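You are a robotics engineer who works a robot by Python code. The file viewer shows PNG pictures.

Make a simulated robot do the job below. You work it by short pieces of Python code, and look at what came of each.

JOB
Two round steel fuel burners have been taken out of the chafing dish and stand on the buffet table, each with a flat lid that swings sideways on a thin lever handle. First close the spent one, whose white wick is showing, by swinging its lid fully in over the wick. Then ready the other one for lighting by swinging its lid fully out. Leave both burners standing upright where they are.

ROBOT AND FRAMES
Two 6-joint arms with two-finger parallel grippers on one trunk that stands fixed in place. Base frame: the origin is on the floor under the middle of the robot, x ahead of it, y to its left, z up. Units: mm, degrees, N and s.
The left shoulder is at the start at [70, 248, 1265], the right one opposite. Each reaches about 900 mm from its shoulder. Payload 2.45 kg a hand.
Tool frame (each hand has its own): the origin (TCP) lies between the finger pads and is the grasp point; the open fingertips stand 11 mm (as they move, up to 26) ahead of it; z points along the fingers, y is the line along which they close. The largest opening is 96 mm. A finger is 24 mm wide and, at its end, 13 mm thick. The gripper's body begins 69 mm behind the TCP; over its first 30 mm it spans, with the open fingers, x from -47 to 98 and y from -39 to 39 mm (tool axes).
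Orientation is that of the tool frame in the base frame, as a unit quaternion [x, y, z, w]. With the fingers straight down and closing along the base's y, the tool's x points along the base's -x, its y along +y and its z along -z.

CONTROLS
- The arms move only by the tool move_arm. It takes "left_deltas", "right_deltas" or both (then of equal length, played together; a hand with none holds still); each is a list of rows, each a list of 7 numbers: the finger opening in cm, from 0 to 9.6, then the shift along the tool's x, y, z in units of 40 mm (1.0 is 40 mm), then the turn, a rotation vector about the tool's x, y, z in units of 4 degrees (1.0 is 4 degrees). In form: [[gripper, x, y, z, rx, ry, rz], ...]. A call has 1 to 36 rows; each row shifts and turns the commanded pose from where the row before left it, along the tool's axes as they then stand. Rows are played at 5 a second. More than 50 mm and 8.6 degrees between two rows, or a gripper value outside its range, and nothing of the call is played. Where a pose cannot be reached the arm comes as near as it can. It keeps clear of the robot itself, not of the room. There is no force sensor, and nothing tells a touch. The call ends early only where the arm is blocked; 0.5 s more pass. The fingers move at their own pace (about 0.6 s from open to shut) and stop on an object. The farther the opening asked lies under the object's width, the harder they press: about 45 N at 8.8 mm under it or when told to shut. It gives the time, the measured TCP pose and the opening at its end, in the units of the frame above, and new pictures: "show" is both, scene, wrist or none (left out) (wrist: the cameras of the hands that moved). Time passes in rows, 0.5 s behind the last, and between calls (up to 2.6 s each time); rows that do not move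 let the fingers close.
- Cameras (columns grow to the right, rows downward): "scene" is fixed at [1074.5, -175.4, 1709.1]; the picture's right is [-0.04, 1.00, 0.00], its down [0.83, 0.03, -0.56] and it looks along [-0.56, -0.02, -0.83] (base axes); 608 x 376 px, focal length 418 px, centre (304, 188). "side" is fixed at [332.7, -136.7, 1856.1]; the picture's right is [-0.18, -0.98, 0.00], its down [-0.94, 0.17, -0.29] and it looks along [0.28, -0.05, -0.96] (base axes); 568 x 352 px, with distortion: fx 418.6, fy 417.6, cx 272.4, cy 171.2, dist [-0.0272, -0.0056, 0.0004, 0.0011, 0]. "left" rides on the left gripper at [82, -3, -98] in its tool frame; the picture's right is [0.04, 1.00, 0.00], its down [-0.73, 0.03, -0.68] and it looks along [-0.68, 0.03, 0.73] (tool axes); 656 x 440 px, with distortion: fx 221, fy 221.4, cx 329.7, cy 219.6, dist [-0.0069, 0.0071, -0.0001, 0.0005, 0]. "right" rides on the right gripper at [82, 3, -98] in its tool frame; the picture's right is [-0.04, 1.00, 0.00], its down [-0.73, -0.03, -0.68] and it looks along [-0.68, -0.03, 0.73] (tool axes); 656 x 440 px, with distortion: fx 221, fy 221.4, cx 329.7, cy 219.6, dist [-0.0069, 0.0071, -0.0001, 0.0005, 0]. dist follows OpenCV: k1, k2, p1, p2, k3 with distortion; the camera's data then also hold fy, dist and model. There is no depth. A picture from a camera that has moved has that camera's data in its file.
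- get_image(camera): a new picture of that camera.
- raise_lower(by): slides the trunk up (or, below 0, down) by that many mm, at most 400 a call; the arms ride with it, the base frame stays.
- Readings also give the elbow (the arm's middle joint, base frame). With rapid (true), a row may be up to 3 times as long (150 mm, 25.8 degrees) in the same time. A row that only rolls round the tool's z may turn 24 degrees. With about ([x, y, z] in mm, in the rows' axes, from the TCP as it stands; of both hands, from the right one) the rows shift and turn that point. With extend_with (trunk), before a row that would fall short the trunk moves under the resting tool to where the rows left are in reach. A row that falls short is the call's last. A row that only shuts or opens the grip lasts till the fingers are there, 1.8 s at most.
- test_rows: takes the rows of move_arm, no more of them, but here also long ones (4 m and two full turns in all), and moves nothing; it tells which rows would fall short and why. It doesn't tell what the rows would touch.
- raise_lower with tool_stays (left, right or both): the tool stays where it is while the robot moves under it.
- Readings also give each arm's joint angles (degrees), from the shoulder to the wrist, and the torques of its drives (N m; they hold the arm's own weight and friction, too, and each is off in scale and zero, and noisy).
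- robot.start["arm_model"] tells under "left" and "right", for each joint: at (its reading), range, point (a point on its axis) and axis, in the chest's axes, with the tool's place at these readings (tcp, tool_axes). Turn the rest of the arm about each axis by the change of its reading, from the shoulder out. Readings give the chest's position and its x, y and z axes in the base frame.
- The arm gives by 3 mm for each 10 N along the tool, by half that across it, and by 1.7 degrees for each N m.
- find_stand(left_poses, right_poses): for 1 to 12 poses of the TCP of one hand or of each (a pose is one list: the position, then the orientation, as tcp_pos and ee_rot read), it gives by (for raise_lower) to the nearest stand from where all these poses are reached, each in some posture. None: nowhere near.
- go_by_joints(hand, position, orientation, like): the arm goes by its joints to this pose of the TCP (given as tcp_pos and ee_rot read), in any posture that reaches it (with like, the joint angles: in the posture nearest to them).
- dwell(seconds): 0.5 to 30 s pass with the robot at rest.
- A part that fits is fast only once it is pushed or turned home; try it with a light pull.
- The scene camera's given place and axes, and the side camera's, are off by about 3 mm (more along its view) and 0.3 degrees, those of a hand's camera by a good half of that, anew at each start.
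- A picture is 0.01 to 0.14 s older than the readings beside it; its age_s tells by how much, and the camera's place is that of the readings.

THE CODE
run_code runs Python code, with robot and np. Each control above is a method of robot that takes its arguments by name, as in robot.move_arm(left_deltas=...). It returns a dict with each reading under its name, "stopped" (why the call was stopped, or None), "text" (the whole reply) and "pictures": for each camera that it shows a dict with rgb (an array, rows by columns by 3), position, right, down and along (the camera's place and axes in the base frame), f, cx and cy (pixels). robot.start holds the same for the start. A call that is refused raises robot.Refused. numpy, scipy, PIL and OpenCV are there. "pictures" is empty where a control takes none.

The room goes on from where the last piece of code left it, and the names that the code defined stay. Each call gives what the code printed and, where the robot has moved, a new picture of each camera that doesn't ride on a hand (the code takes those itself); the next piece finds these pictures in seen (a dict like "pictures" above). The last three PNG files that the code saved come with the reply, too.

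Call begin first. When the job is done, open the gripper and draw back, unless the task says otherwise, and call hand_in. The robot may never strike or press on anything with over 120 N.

Request:
begin()

```text
The code runs in /workdir/runs/start0.
t: 0.0
left_tcp_pos: [680.1, 247.5, 1056.4]
left_ee_rot: [0.0, 1.0, 0.0, 0.0]
left_grip_width: 96.1
left_joint angles: [120.5, 0.1, 0.0, 67.9, -0.1, -52.4, 0.0]
left_joint torques: [23.51, -1.27, -0.72, -7.37, -0.24, 0.07, -0.29]
left_elbow: [408.4, 249.1, 1429.1]
right_tcp_pos: [355.5, -484.6, 923.0]
right_ee_rot: [-0.001, 1.0, 0.0, -0.001]
right_grip_width: 96.0
right_joint angles: [151.1, 85.1, 0.0, 122.2, 77.3, 63.2, -143.6]
right_joint torques: [7.85, -13.9, 0.11, 1.0, -0.11, -0.01, -0.07]
right_elbow: [112.5, -623.6, 1276.2]
trunk travel left (down, up): [-749.0, 91.0]
chest position: [3.8, -2.2, 1265.3]
chest axes: [[1.0, 0.0, -0.0035], [0.0, 1.0, 0.0016], [0.0035, -0.0016, 1.0]]
at 0 s; pictures: scene, side
```

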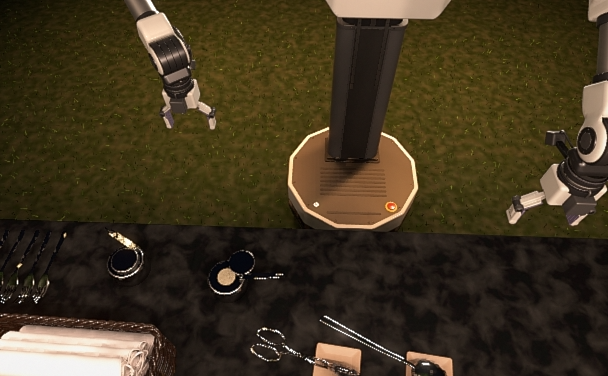

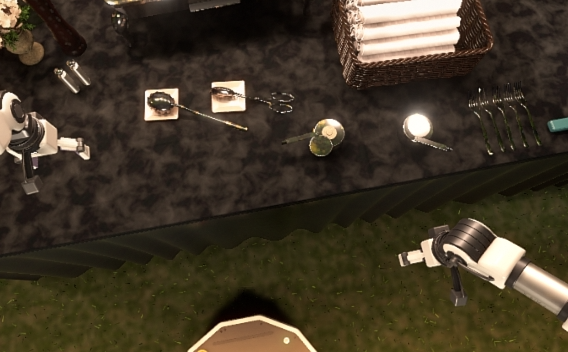

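```python
from PIL import Image
import cv2
print(robot.start.keys())
for k,p in robot.start['pictures'].items():
    print(k,{a:b for a,b in p.items() if a!='rgb'})
print(robot.start['arm_model'])
def crop(rgb,box,s,name,gamma=1.0):
    im=Image.fromarray((255*(rgb/255.)**gamma).astype(np.uint8)).crop(box)
    im=im.resize((im.width*s,im.height*s),Image.BICUBIC); im.save(name)
P=robot.start['pictures']
crop(P['scene']['rgb'],(80,210,320,320),5,'a.png',0.6)
crop(P['side']['rgb'],(260,90,480,180),5,'b.png',0.6)
r=robot.get_image(camera='right')
print(r['text'])
Image.fromarray(r['pictures']['right']['rgb']).save('c.png')
```

```text
dict_keys(['stopped', 'text', 't', 'left_tcp_pos', 'left_ee_rot', 'left_grip_width', 'left_joint angles', 'left_joint torques', 'left_elbow', 'right_tcp_pos', 'right_ee_rot', 'right_grip_width', 'right_joint angles', 'right_joint torques', 'right_elbow', 'trunk travel left (down, up)', 'chest position', 'chest axes', 'pictures', 'arm_model'])
scene {'position': array([1074.5, -175.4, 1709.1]), 'right': array([-0.0382,  0.9993,  0.    ]), 'down': array([ 0.8269,  0.0316, -0.5614]), 'along': array([-0.561 , -0.0215, -0.8275]), 'f': 418.3, 'cx': 304.0, 'cy': 188.0, 'age_s': 0.028}
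right {'position': array([ 273.6, -481.7, 1020.6]), 'right': array([3.900e-02, 9.992e-01, 5.000e-04]), 'down': array([ 0.7355, -0.0291,  0.6768]), 'along': array([ 0.6764, -0.026 , -0.7361]), 'f': 221.0, 'cx': 329.7, 'cy': 219.6, 'fy': 221.4, 'dist': array([-0.0069,  0.0071, -0.0001,  0.0005,  0.    ]), 'model': 'radial', 'age_s': 0.038}
left {'position': array([ 599. ,  243.4, 1154.4]), 'right': array([-0.0406,  0.9992,  0.0027]), 'down': array([0.7337, 0.028 , 0.679 ]), 'along': array([ 0.6783,  0.0295, -0.7342]), 'f': 221.0, 'cx': 329.7, 'cy': 219.6, 'fy': 221.4, 'dist': array([-0.0069,  0.0071, -0.0001,  0.0005,  0.    ]), 'model': 'radial', 'age_s': 0.031}
side {'position': array([ 332.7, -136.7, 1856.1]), 'right': array([-0.1817, -0.9834,  0.    ]), 'down': array([-0.9418,  0.174 , -0.2877]), 'along': array([ 0.283 , -0.0523, -0.9577]), 'f': 418.6, 'cx': 272.4, 'cy': 171.2, 'fy': 417.6, 'dist': array([-0.0272, -0.0056,  0.0004,  0.0011,  0.    ]), 'model': 'radial', 'age_s': 0.056}
{'left': {'at': [120.46, 0.08, 0.0, 67.91, -0.09, -52.36, 0.03], 'range': [[-66.0, 170.0], [-23.0, 147.0], [0.0, 0.0], [2.0, 144.0], [-164.0, 164.0], [-115.0, 115.0], [-172.0, 172.0]], 'point': [[65.5, 177.9, 0.2], [65.5, 250.2, 0.1], [162.5, 250.5, 57.6], [404.6, 251.0, 165.1], [502.6, 251.0, 129.5], [671.0, 250.9, 1.4], [671.4, 250.9, -53.6]], 'axis': [[0.0, -1.0, 0.0016], [-0.5099, 0.0014, 0.8602], [0.0, 0.0, 0.0], [-0.0011, 1.0, -0.0022], [-0.796, 0.0005, 0.6053], [0.0002, -1.0, 0.001], [-0.0067, 0.001, 1.0]], 'slides': [False, False, False, False, False, False, False], 'tcp': [672.4, 250.7, -205.2], 'tool_axes': [[-1.0, -0.0007, -0.0067], [-0.0007, 1.0, -0.001], [0.0067, -0.001, -1.0]]}, 'right': {'at': [151.08, 85.14, 0.0, 122.18, 77.34, 63.23, -143.6], 'range': [[-66.0, 170.0], [-23.0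, 147.0], [0.0, 0.0], [2.0, 144.0], [-164.0, 164.0], [-115.0, 115.0], [-172.0, 172.0]], 'point': [[65.5, -173.9, 0.8], [65.5, -246.2, 0.9], [70.1, -358.6, 9.4], [108.0, -620.7, 14.5], [195.3, -594.0, -36.0], [347.8, -481.9, -130.6], [348.1, -481.9, -185.6]], 'axis': [[0.0, -1.0, 0.0016], [0.877, -0.0008, -0.4805], [0.0, 0.0, 0.0], [0.4788, 0.0861, 0.8737], [0.7206, 0.53, -0.4471], [-0.5943, 0.8043, -0.0044], [0.0056, -0.0013, -1.0]], 'slides': [False, False, False, False, False, False, False], 'tcp': [348.9, -482.1, -337.2], 'tool_axes': [[-1.0, -0.001, -0.0056], [-0.001, 1.0, -0.0013], [0.0056, -0.0013, -1.0]]}}
taken
at 0 s; pictures: a.png, b.png, c.png
```

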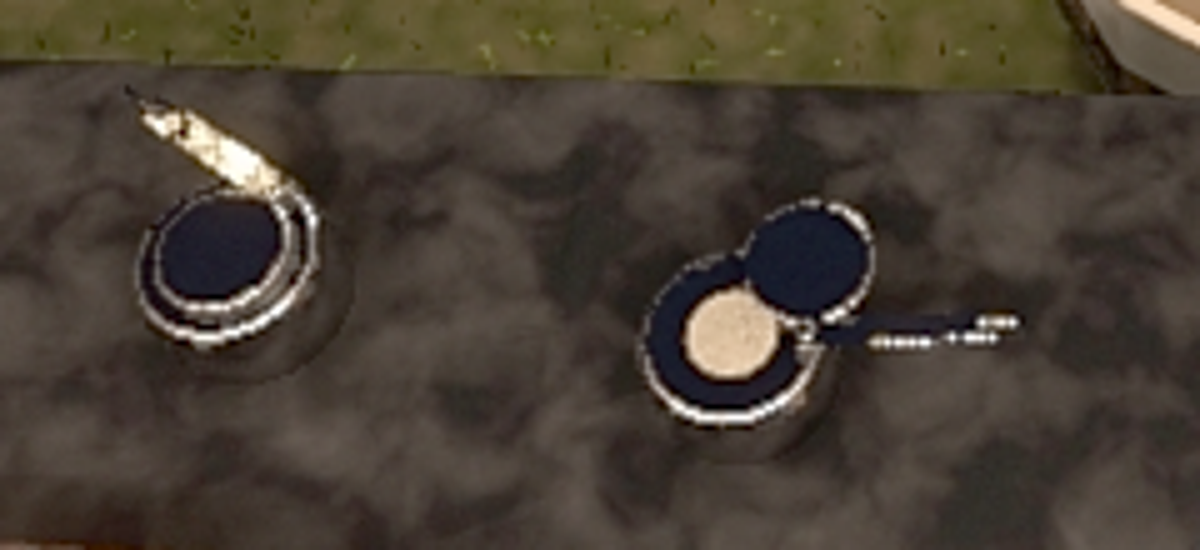

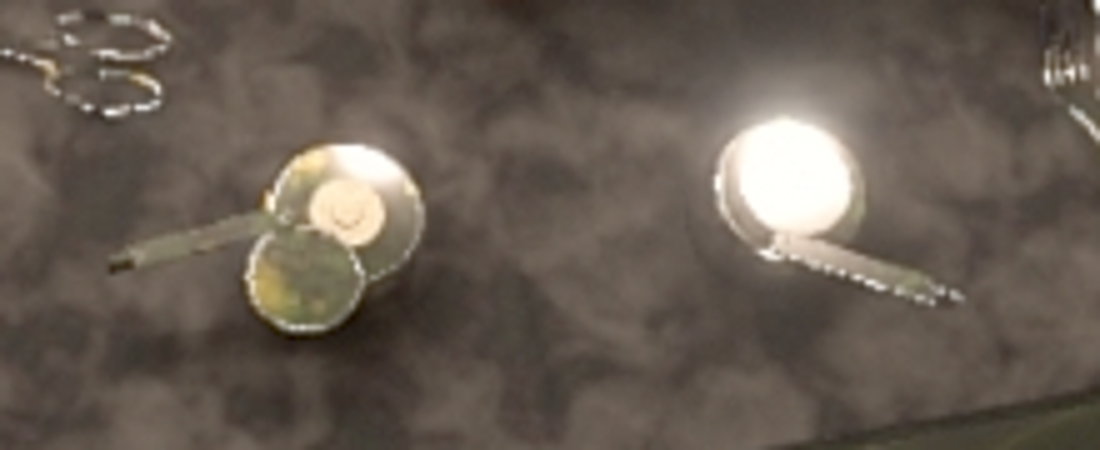

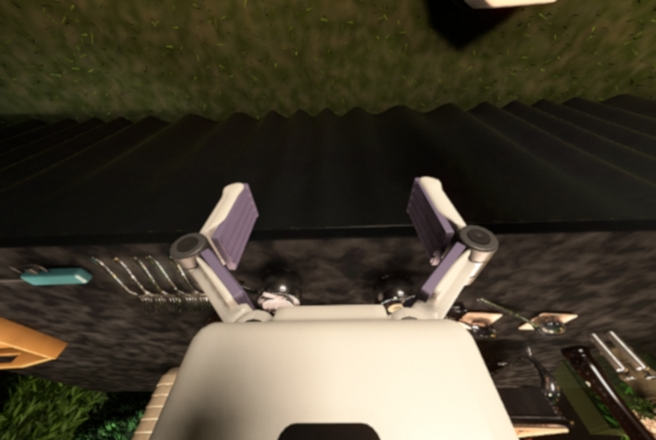

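```python
from scipy.spatial.transform import Rotation as Rot
np.set_printoptions(precision=1,suppress=True,linewidth=150)
def Kof(p): return np.array([[p['f'],0,p['cx']],[0,p.get('fy',p['f']),p['cy']],[0,0,1.]])
def ray(p,u,v):
    d=p.get('dist',None)
    n=cv2.undistortPoints(np.array([[[u,v]]],float),Kof(p),None if d is None else np.array(d,float))[0,0]
    w=n[0]*p['right']+n[1]*p['down']+p['along']
    return np.array(p['position'],float),w/np.linalg.norm(w)
def proj(p,X):
    X=np.atleast_2d(X)-p['position']
    c=np.stack([X@p['right'],X@p['down'],X@p['along']],1)
    d=p.get('dist',None)
    return cv2.projectPoints(c,np.zeros(3),np.zeros(3),Kof(p),None if d is None else np.array(d,float))[0][:,0]
def tri(obs):
    A=np.zeros((3,3));b=np.zeros(3);rs=[ray(*o) for o in obs]
    for o,d in rs:
        M=np.eye(3)-np.outer(d,d);A+=M;b+=M@o
    X=np.linalg.solve(A,b)
    return X,[round(float(np.linalg.norm(np.cross(X-o,d))),1) for o,d in rs]
def onz(p,u,v,z):
    o,d=ray(p,u,v); return o+d*(z-o[2])/d[2]
def A_(u,v): return (P['scene'],80+u/5-.5,210+v/5-.5)
def B_(u,v): return (P['side'],260+u/5-.5,90+v/5-.5)
for n,a,b in [('wick',(733,333),(347,213)),('lid1',(808,262),(305,279)),('piv1',(808,333),(285,212)),('tip1',(1018,322),(110,266)),('lid2',(222,250),(795,178)),('tip2',(127,90),(963,297)),('piv2',(285,195),(775,245))]:
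    print(n,tri([A_(*a),B_(*b)]))
```

```text
wick (array([ 718.2, -362.3,  821.4]), [1.7, 1.7])
lid1 (array([ 684.4, -331.9,  825.2]), [2.0, 2.0])
piv1 (array([ 720.9, -327.5,  831.4]), [1.1, 1.1])
tip1 (array([ 709.9, -233.5,  825.6]), [2.8, 2.8])
lid2 (array([ 691.4, -598.3,  831.2]), [1.3, 1.3])
tip2 (array([ 610.9, -667. ,  830.2]), [1.5, 1.5])
piv2 (array([ 659.1, -580.8,  822.8]), [1.3, 1.3])
at 0 s; pictures: none, as the robot has not moved
```

```python
S={'last':robot.start}
def pose(h='right'):
    r=S['last']; return np.array(r[h+'_tcp_pos'],float),Rot.from_quat(r[h+'_ee_rot'])
def Rdown(yaw=0,tilt=0):
    # yaw about base z ; tilt about tool y
    return Rot.from_euler('z',yaw,degrees=True)*Rot.from_quat([0,1,0,0])*Rot.from_euler('y',tilt,degrees=True)
def mkrows(p0,R0,wps,step=35,astep=7):
    rows=[]
    for (p1,R1,g) in wps:
        p1=np.array(p1,float)
        rv=(R0.inv()*R1).as_rotvec()
        n=max(1,int(np.ceil(max(np.linalg.norm(p1-p0)/step,np.degrees(np.linalg.norm(rv))/astep)-1e-6)))
        for i in range(n):
            Ri=R0*Rot.from_rotvec(rv*i/n)
            rows.append([g/10.]+list(Ri.inv().apply((p1-p0)/n)/40)+list(np.degrees(rv)/n/4))
        p0,R0=p1,R1
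    return [[float(x) for x in r] for r in rows]
def rep(r,h='right'):
    R=Rot.from_quat(r[h+'_ee_rot'])
    print('t',r['t'],'stop',r['stopped'],'pos',r[h+'_tcp_pos'],'xyz-eul',(R*Rot.from_quat([0,1,0,0]).inv()).as_euler('xyz',degrees=True),'w',r[h+'_grip_width'],'q',r[h+'_joint angles'],'tau',r[h+'_joint torques'])
def go(wps,h='right',step=35,astep=7,start=None,test=False):
    p0,R0=start or pose(h)
    rows=mkrows(p0,R0,wps,step,astep)
    if test:
        print(robot.test_rows(**{h+'_deltas':rows[:36]})['text']);return
    while rows:
        r=robot.move_arm(**{h+'_deltas':rows[:36]}); rows=rows[36:]
        S['last']=r
        if r['stopped']: print(r['text']);break
    rep(r,h); return r
def pic(c='right'):
    return robot.get_image(camera=c)['pictures'][c]
go([((450,-420,1000),Rdown(),96),((740,-340,960),Rdown(),96)],test=True)
r=go([((450,-420,1000),Rdown(),96),((740,-340,960),Rdown(),96)])
W1=pic(); Image.fromarray(W1['rgb']).resize((1312,880),Image.BICUBIC).save('a.png')
```

```text
right hand would fall short: row 8, 9, 10, 11, 12, 13 (row 8: joint 6 at its end (1 is at the shoulder); short by 33.0 mm and 1.0 degrees; another posture of the arm reaches the last pose; with extend_with the robot looks for a place from which the rows are in reach)
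t 2.9 stop None pos [543.5, -393.4, 988.7] xyz-eul [ 0.1 -0.1 -0. ] w 96.0 q [128.5, 24.0, 0.0, 99.4, 149.4, 29.6, -172.1] tau [20.83, -4.96, 0.44, -4.1, -0.18, -0.02, -0.17]
at 3 s; pictures: scene, side, a.png
```

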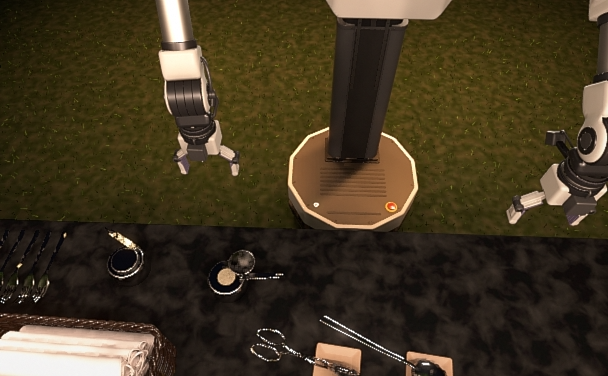

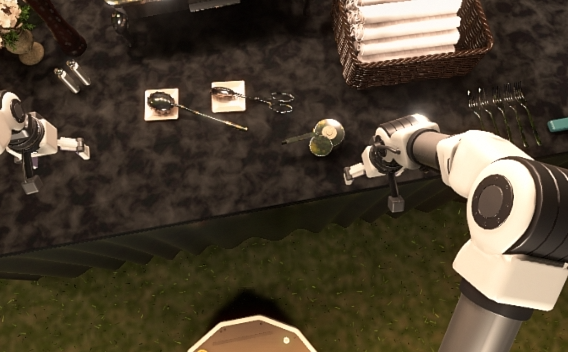

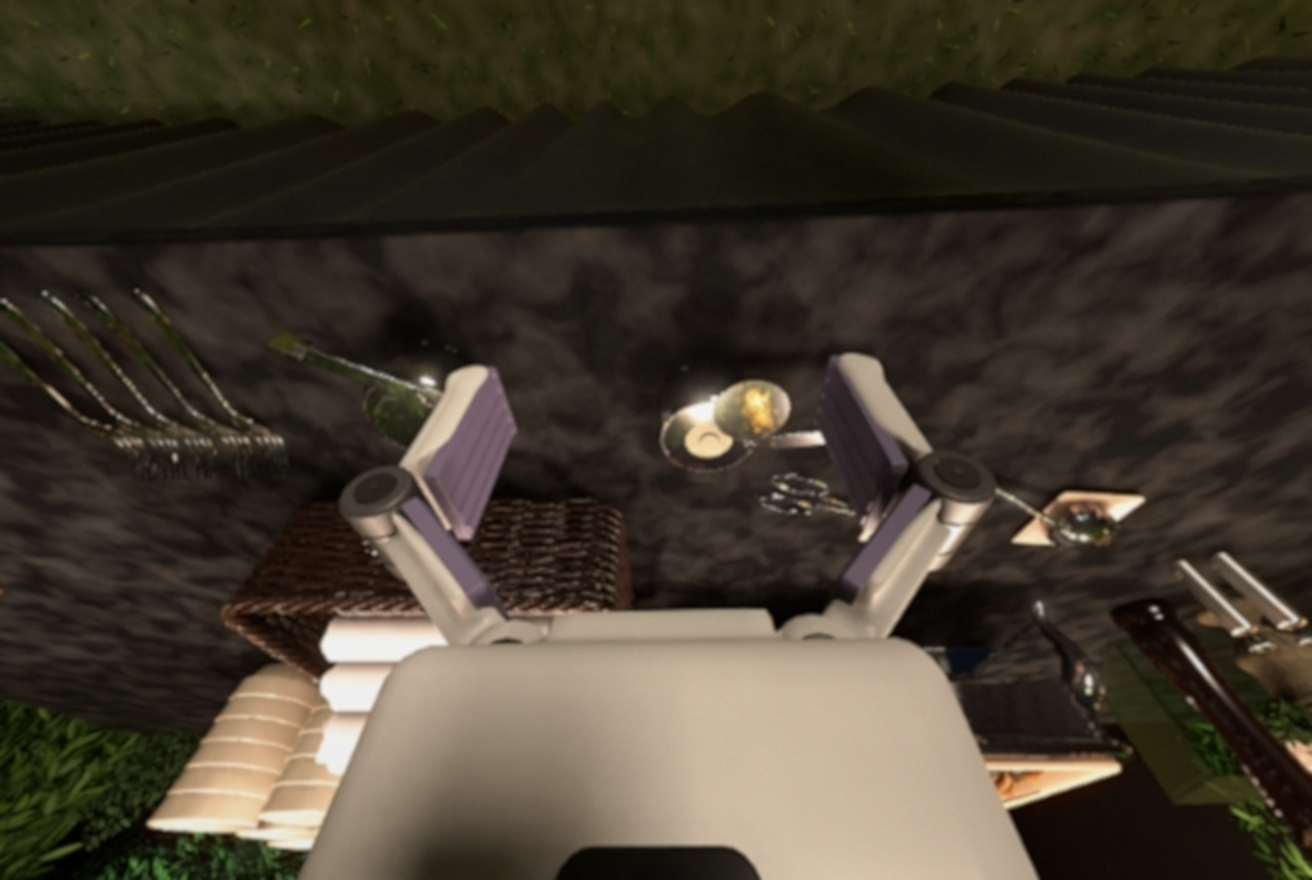

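```python
r=robot.go_by_joints(hand='right',position=[560,-390,1030],orientation=[0,1,0,0],like=[128,24,0,95,-30,-30,8]); S['last']=r; rep(r)
go([((730,-340,930),Rdown(),96)],test=True)
```

```text
t 6.7 stop None pos [560.6, -389.5, 1030.4] xyz-eul [ 0.2  0.1 -0.2] w 96.0 q [132.2, 22.5, 0.0, 96.7, -25.6, -35.8, 4.4] tau [20.78, -4.89, -0.52, -4.15, -0.19, 0.0, -0.08]
every row is in reach
at 7 s; pictures: scene, side
```

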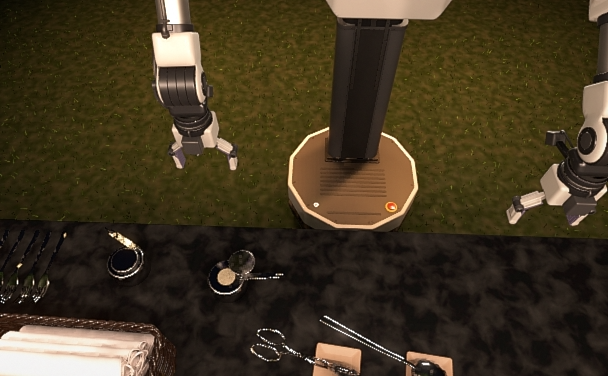

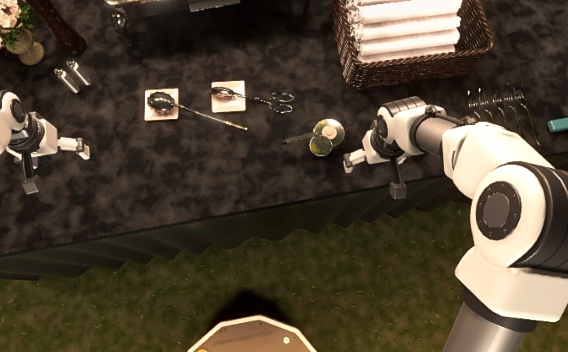

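```python
def show(p,name,s=2,box=None,gamma=0.7):
    crop(p['rgb'],box or (0,0,p['rgb'].shape[1],p['rgb'].shape[0]),s,name,gamma)
def around(p,X,name,hw=130,hh=90,s=5,gamma=0.7):
    u,v=proj(p,np.array(X,float))[0]; box=(int(u-hw),int(v-hh),int(u+hw),int(v+hh)); show(p,name,s,box,gamma); print(name,box,s); return box
go([((680,-325,900),Rdown(),96)])
W2=pic(); around(W2,(710,-325,825),'a.png')
go([((770,-325,880),Rdown(),96)])
W3=pic(); show(W3,'b.png'); around(W3,(710,-325,825),'c.png',hw=160,hh=100,s=4)
```

```text
t 8.4 stop None pos [678.9, -324.3, 898.9] xyz-eul [0.2 0.2 0.3] w 96.0 q [102.7, 7.8, 0.0, 59.7, -2.4, -42.8, -6.1] tau [26.16, 0.55, -0.41, -5.94, -0.03, -0.02, -0.17]
a.png (200, 94, 460, 274) 5
t 9.6 stop None pos [740.8, -325.8, 884.4] xyz-eul [-0.2 -0.1  0.1] w 96.0 q [81.0, 6.3, 0.0, 11.4, 0.7, -69.2, -6.7] tau [27.52, 1.13, 0.22, -6.8, -0.07, 0.0, -0.18]
c.png (168, 18, 488, 218) 4
at 10 s; pictures: scene, side, a.png, b.png, c.png
```

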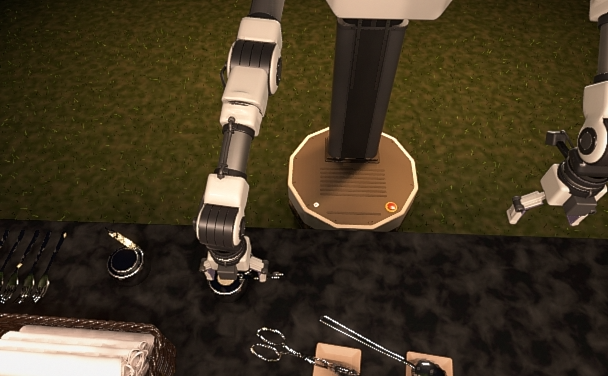

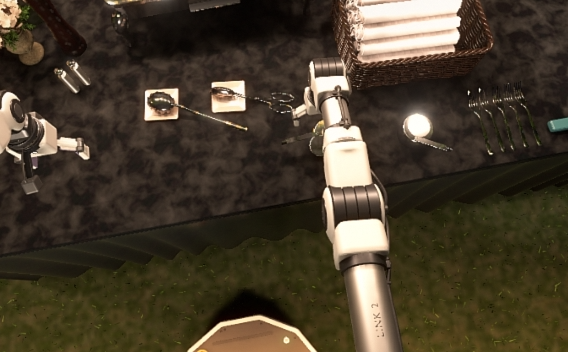

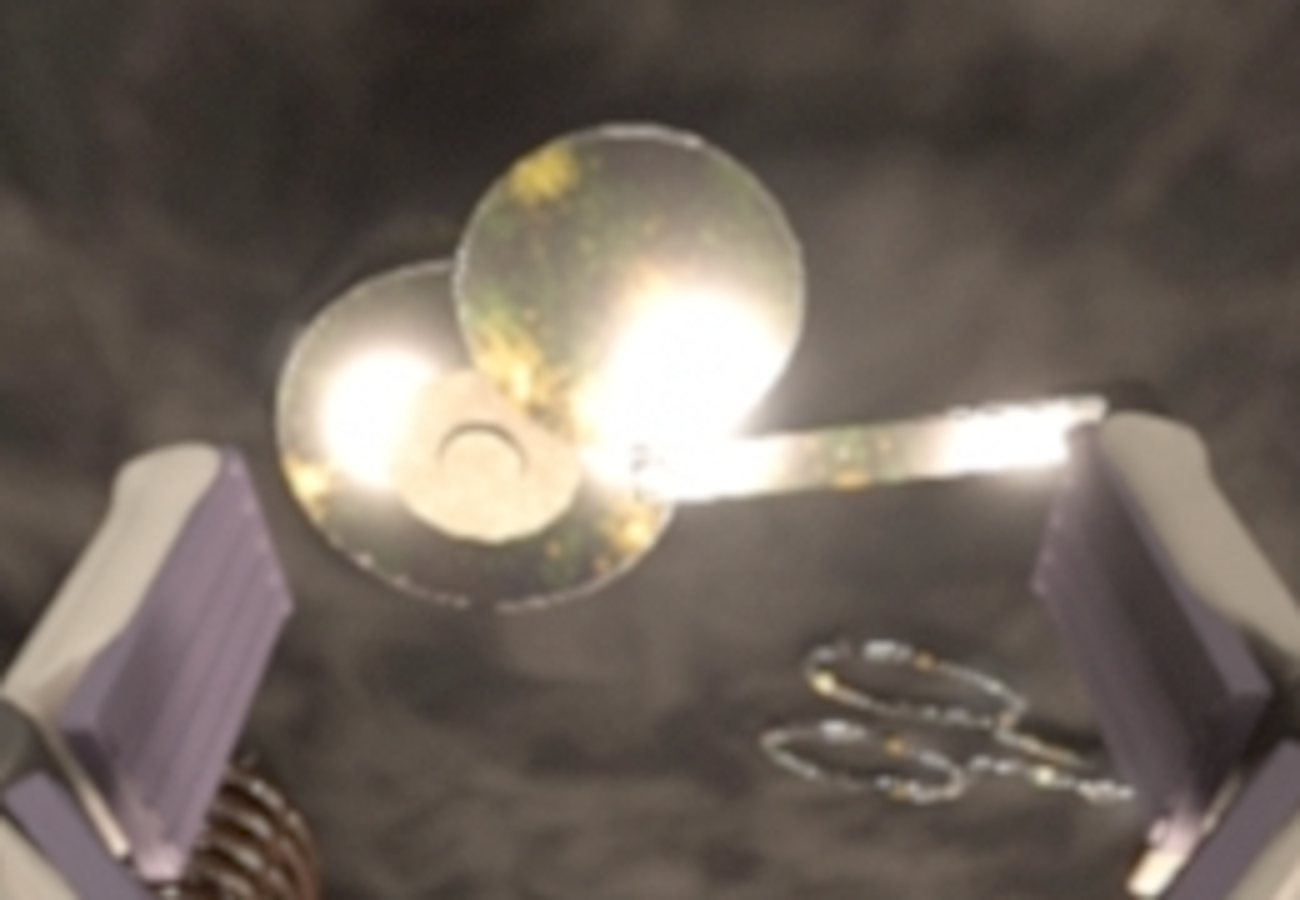

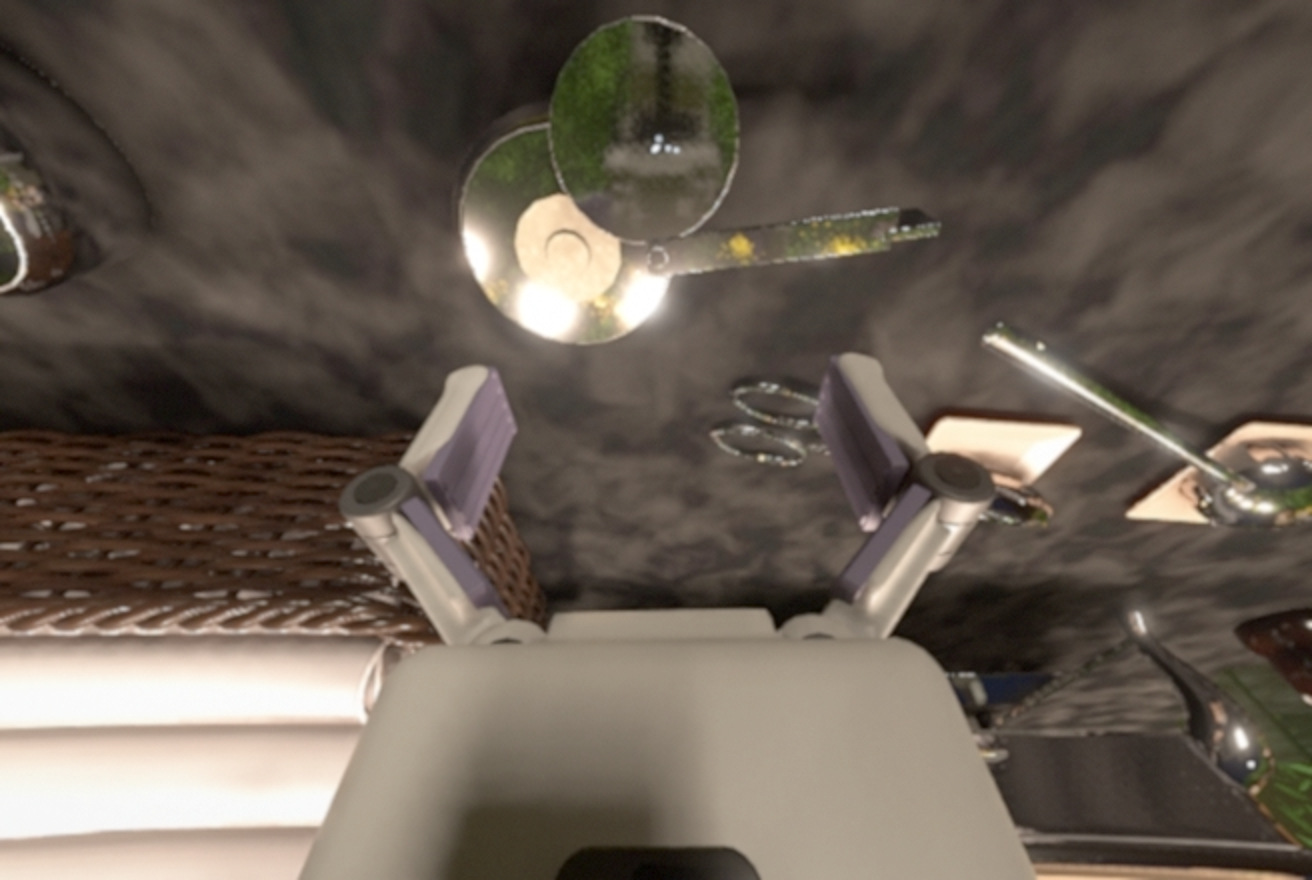

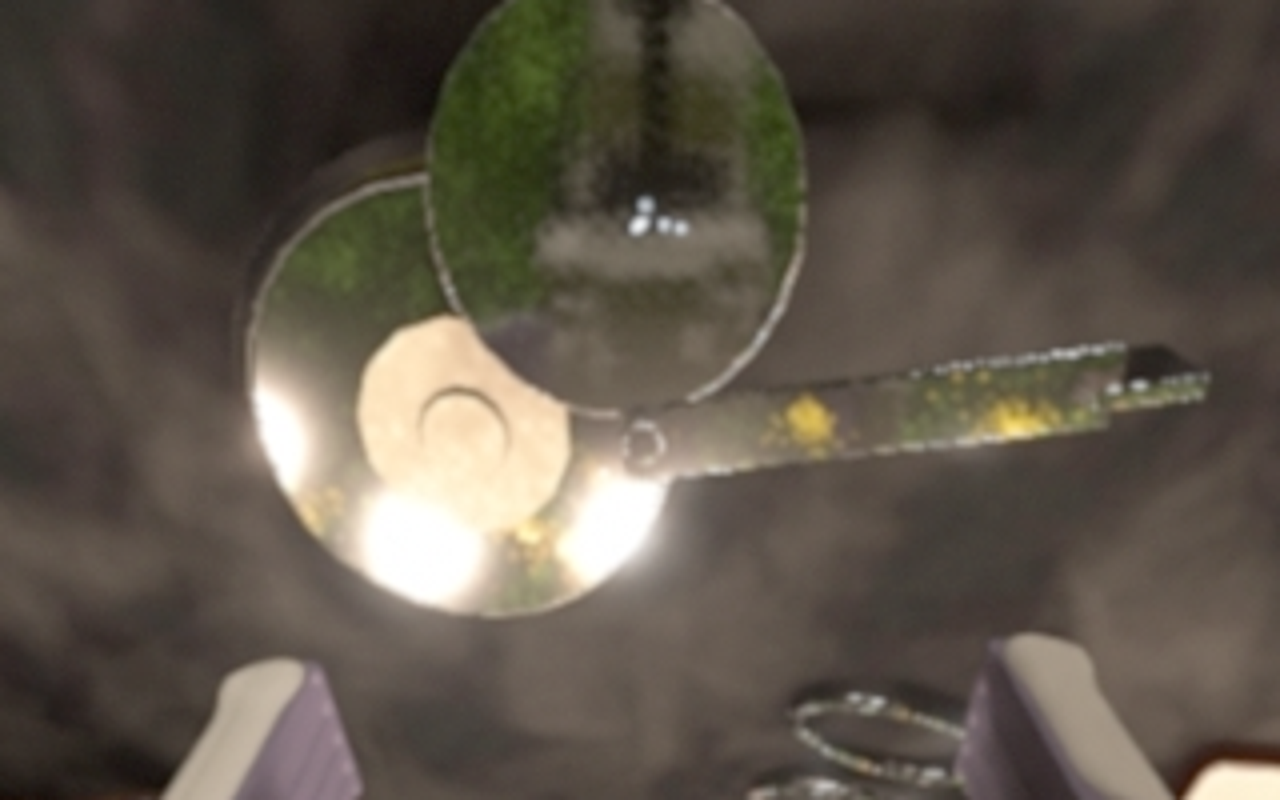

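```python
go([((700,-300,910),Rdown(),96)])
r=robot.raise_lower(by=-170,tool_stays='both'); S['last']=r; print(r['text'])
def ortho(p,z,c,hw=110,s=5,gamma=0.7,grid=True):
    # top view: up=+x, left=+y
    n=2*hw*s
    jj,ii=np.meshgrid(np.arange(n),np.arange(n))
    X=np.stack([c[0]+hw-ii/s,c[1]+hw-jj/s,np.full(ii.shape,z,float)],-1).reshape(-1,3)-p['position']
    zc=X@p['along']; x=X@p['right']/zc; y=X@p['down']/zc
    d=p.get('dist',np.zeros(5)); r2=x*x+y*y; k=1+d[0]*r2+d[1]*r2*r2
    xd=x*k+2*d[2]*x*y+d[3]*(r2+2*x*x); yd=y*k+d[2]*(r2+2*y*y)+2*d[3]*x*y
    u=(xd*p['f']+p['cx']).reshape(n,n).astype(np.float32); v=(yd*p.get('fy',p['f'])+p['cy']).reshape(n,n).astype(np.float32)
    im=cv2.remap((255*(p['rgb']/255.)**gamma).astype(np.uint8),u,v,cv2.INTER_CUBIC)
    if grid:
        for gx in range(int(np.ceil((c[0]-hw)/20))*20,int(c[0]+hw),20):
            i=int(round((c[0]+hw-gx)*s)); cv2.putText(im,str(gx),(2,i+4),0,0.45,(0,255,255),1)
            for gy in range(int(np.ceil((c[1]-hw)/20))*20,int(c[1]+hw),20):
                j=int(round((c[1]+hw-gy)*s)); cv2.drawMarker(im,(j,i),(0,255,255),cv2.MARKER_CROSS,6,1)
        for gy in range(int(np.ceil((c[1]-hw)/20))*20,int(c[1]+hw),20):
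            j=int(round((c[1]+hw-gy)*s)); cv2.putText(im,str(gy),(j-20,14),0,0.45,(0,255,255),1)
    return im
def a2(u,v): return (W2,200+u/5-.5,94+v/5-.5)
def c3(u,v): return (W3,168+u/4-.5,18+v/4-.5)
print('wick',tri([a2(484,460),c3(466,430)]))
print('piv',tri([a2(651,459),c3(643,444)]))
Image.fromarray(ortho(W2,824,(710,-320),hw=100)).save('a.png')
Image.fromarray(ortho(W3,824,(710,-320),hw=100)).save('b.png')
```

```text
t 10.8 stop None pos [696.2, -298.9, 912.7] xyz-eul [-0.5 -0.3  0.3] w 96.0 q [102.3, 4.9, 0.0, 55.7, -2.0, -46.0, -3.7] tau [26.36, 0.69, 0.36, -6.13, -0.03, -0.11, -0.18]
t: 13.9
left_tcp_pos: [681.1, 248.5, 1055.8]
left_ee_rot: [0.0, 1.0, 0.0, -0.001]
left_grip_width: 96.1
left_joint angles: [132.6, 0.0, 0.0, 59.6, -0.1, -72.8, 0.1]
left_joint torques: [22.41, -1.06, -0.77, -7.67, -0.32, 0.01, -0.32]
left_elbow: [367.5, 248.1, 1328.1]
right_tcp_pos: [696.6, -298.8, 913.5]
right_ee_rot: [-0.002, 1.0, -0.004, 0.0]
right_grip_width: 96.0
right_joint angles: [120.5, 5.1, 0.0, 61.8, -3.5, -58.2, -2.9]
right_joint torques: [25.25, -0.8, 0.45, -6.47, -0.12, 0.05, -0.13]
right_elbow: [408.4, -280.8, 1260.1]
trunk travel left (down, up): [-579.0, 261.0]
chest position: [5.5, -0.9, 1095.5]
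chest axes: [[1.0, 0.0, -0.0051], [0.0, 1.0, 0.0002], [0.0051, -0.0002, 1.0]]
wick (array([ 717.2, -358.9,  814.1]), [0.3, 0.3])
piv (array([ 724.2, -326.3,  805.1]), [0.4, 0.4])
at 14 s; pictures: scene, side, a.png, b.png
```

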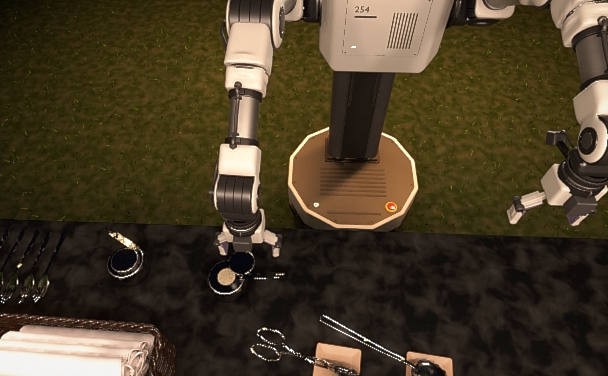

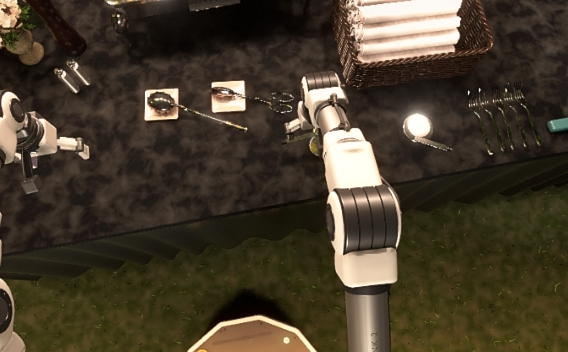

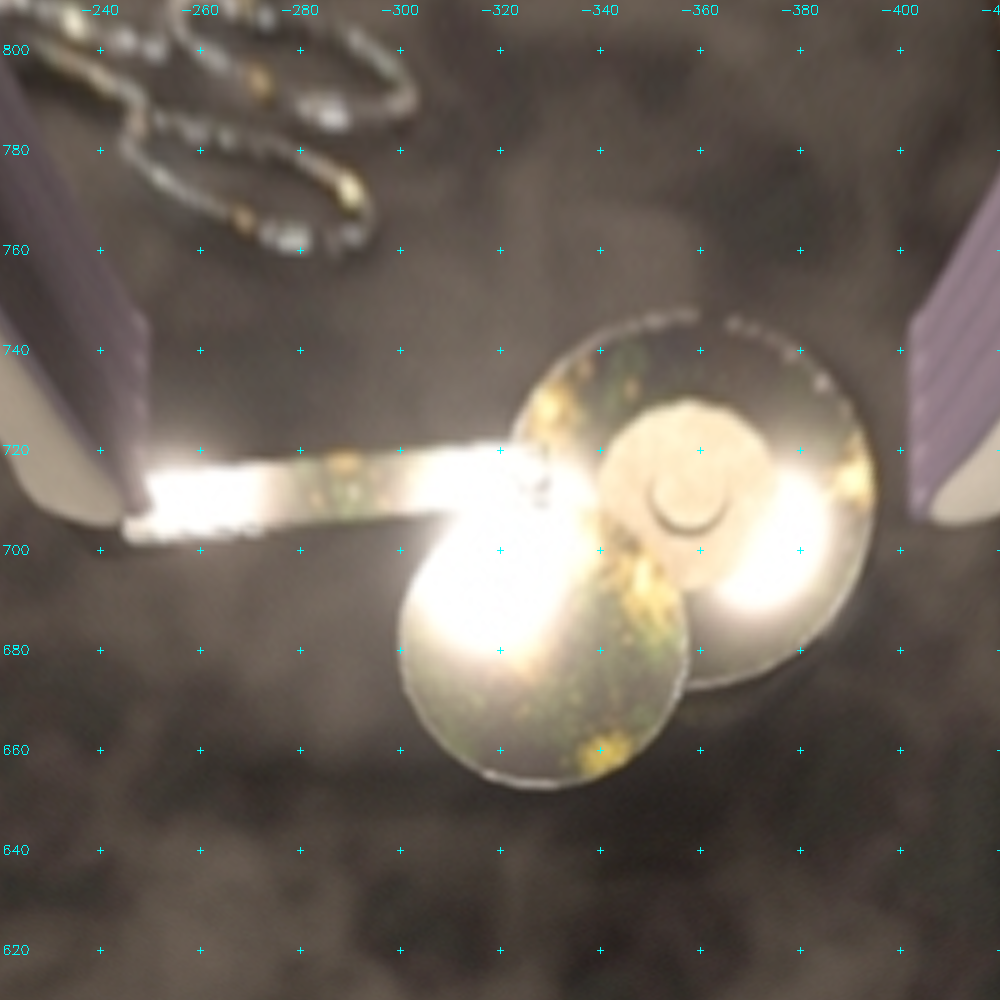

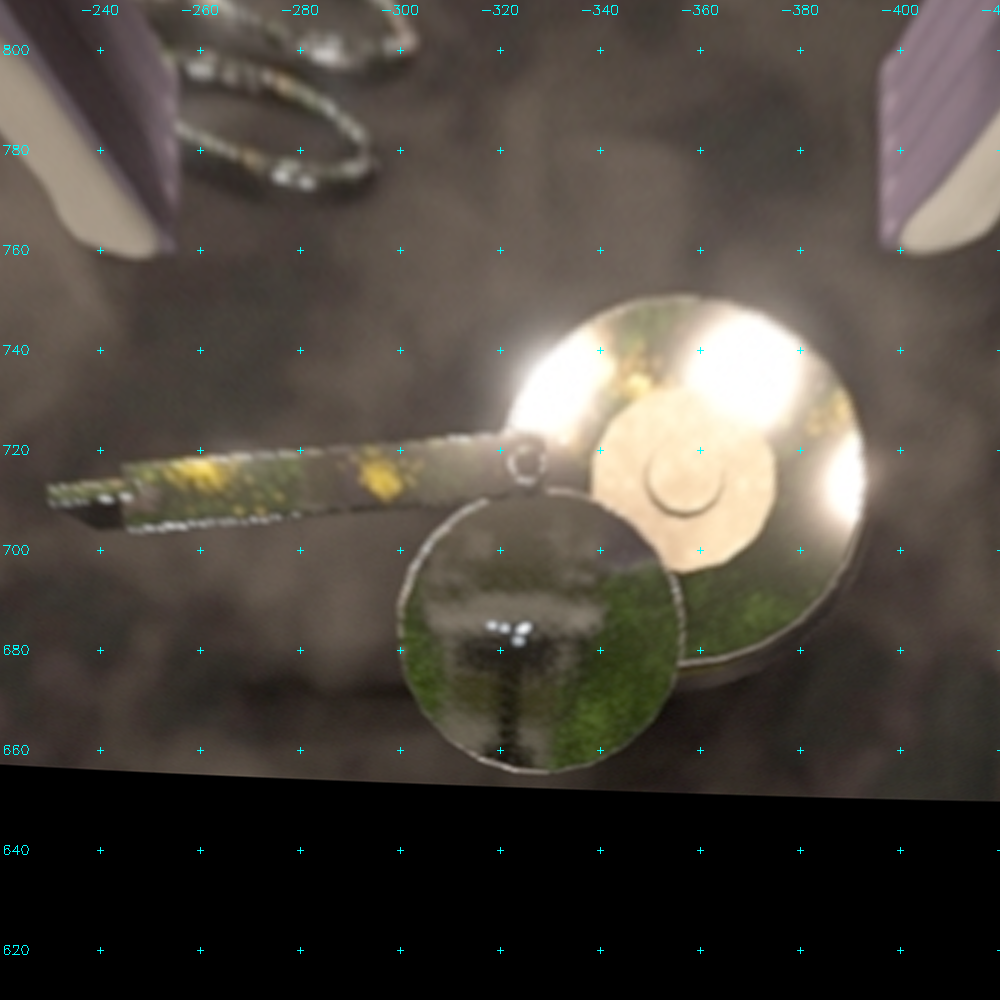

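```python
go([((620,-280,900),Rdown(),96),((615,-280,835),Rdown(),96)])
W4=pic(); b4=around(W4,(715,-310,800),'a.png',hw=110,hh=70,s=6)
go([((620,-280,900),Rdown(),96),((715,-255,890),Rdown(-60),96)])
W5=pic(); b5=around(W5,(715,-300,810),'b.png',hw=130,hh=110,s=5)
```

```text
t 15.9 stop None pos [615.0, -279.7, 835.3] xyz-eul [ 0.2 -0.1 -0.2] w 96.0 q [123.3, 4.3, 0.0, 86.7, -3.7, -36.2, -0.4] tau [22.88, 0.48, 0.45, -5.06, -0.16, -0.04, -0.16]
a.png (194, 194, 414, 334) 6
t 19.1 stop None pos [714.8, -256.9, 889.1] xyz-eul [ -0.1   0.2 -60. ] w 96.0 q [114.8, 0.8, 0.0, 54.3, -0.3, -60.3, 59.4] tau [27.09, 1.67, 0.25, -6.91, -0.09, -0.03, -0.11]
b.png (178, 75, 438, 295) 5
at 19 s; pictures: scene, side, a.png, b.png
```

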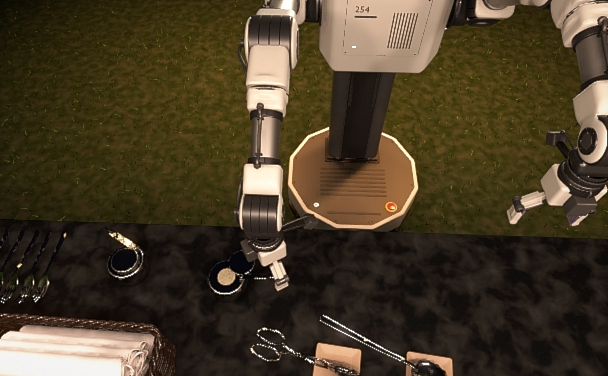

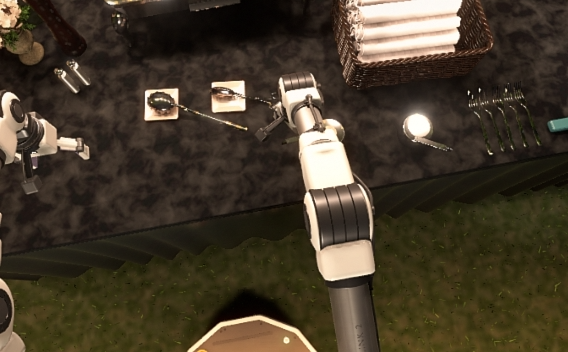

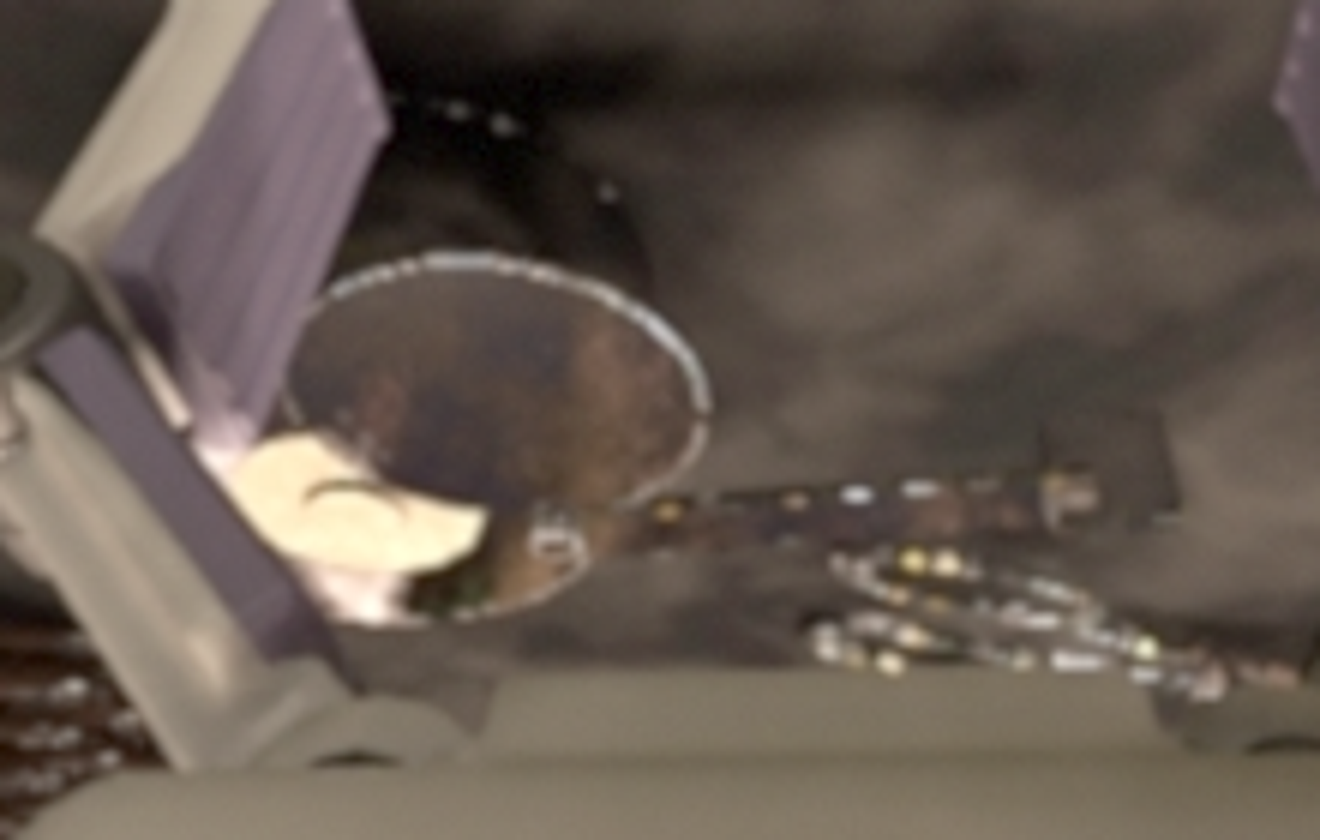

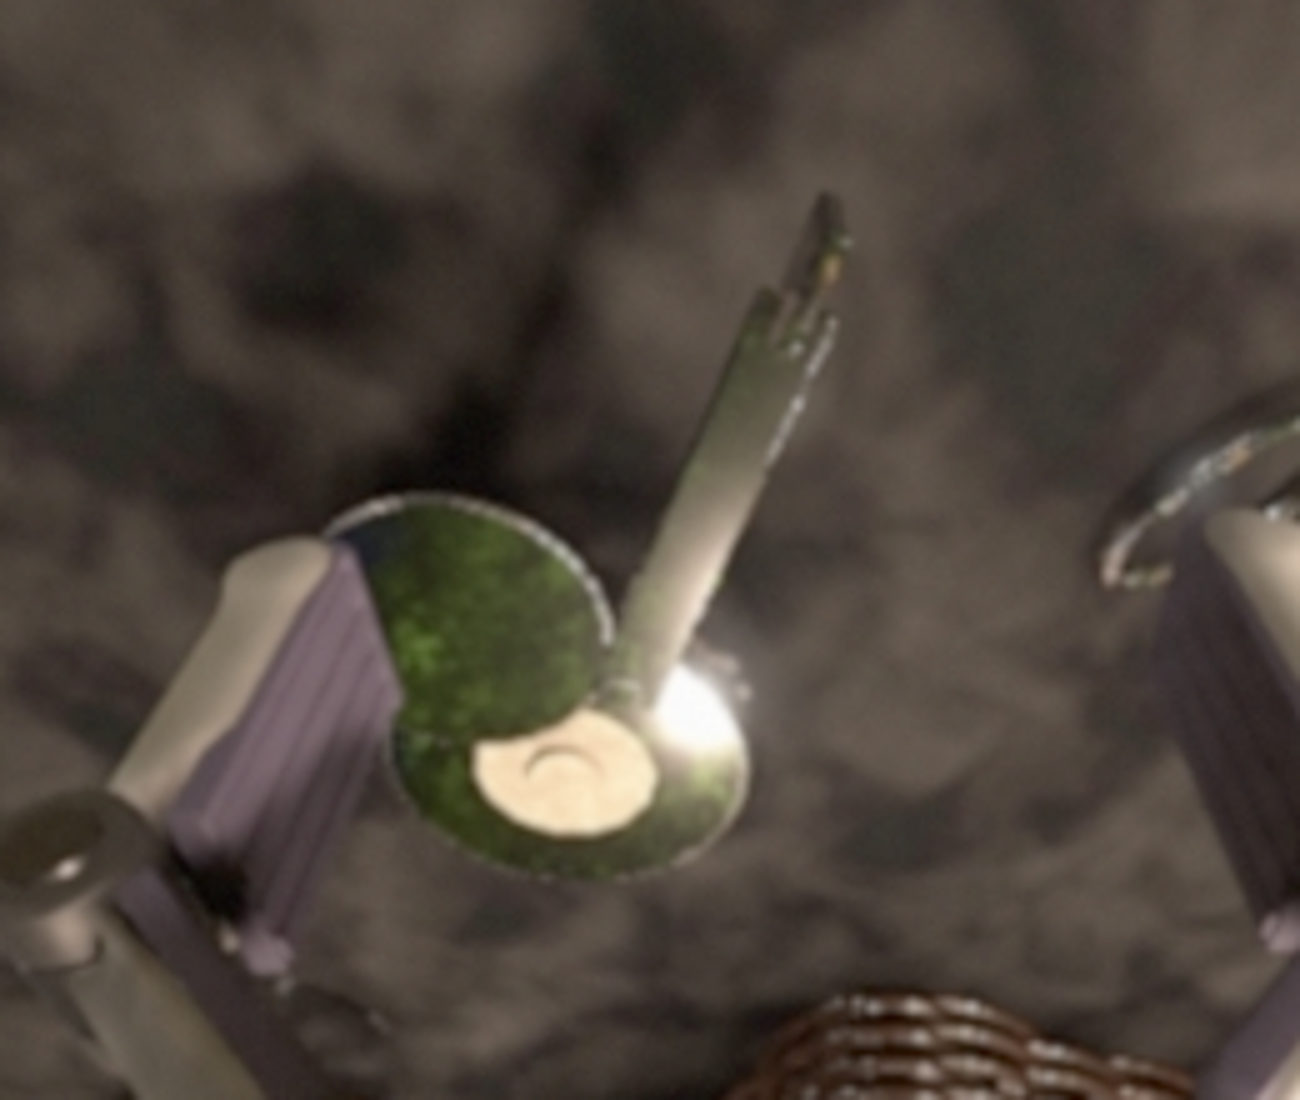

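```python
def mk(p,b,s): return lambda u,v:(p,b[0]+(u+.5)/s-.5,b[1]+(v+.5)/s-.5)
a4=mk(W4,b4,6); a5=mk(W5,b5,5)
print('wick',tri([a2(484,462),c3(466,432),a4(358,508),a5(565,772)]))
print('piv',tri([a2(651,462),c3(643,444),a4(551,535),a5(620,695)]))
print('tab top outer',tri([c3(1208,385),a4(1180,515),a5(838,243)]))
print('tab bottom outer near',tri([c3(1165,347),a4(1160,408),a5(820,195)]))
print('lever end near',tri([c3(1125,347),a4(1090,468),a5(763,290),a2(1103,401)]))
print('lever end far',tri([c3(1108,425),a5(834,320)]))
Image.fromarray(np.hstack([ortho(w,817,(710,-315),hw=95,s=4) for w in (W3,W5)])).save('a.png')
Image.fromarray(np.hstack([ortho(w,817,(710,-315),hw=95,s=4) for w in (W2,W4)])).save('b.png')
```

```text
wick (array([ 719. , -359.7,  812.3]), [0.1, 1.0, 0.7, 1.6])
piv (array([ 718.7, -326.8,  818.2]), [2.1, 1.4, 0.8, 2.6])
tab top outer (array([ 712.2, -229.7,  822. ]), [1.5, 1.1, 2.1])
tab bottom outer near (array([ 710.6, -229.6,  803.6]), [1.2, 1.3, 1.8])
lever end near (array([ 707. , -242.7,  816.6]), [1.0, 1.0, 1.8, 0.6])
lever end far (array([ 719.2, -241.9,  819. ]), [0.7, 0.7])
at 19 s; pictures: a.png, b.png
```

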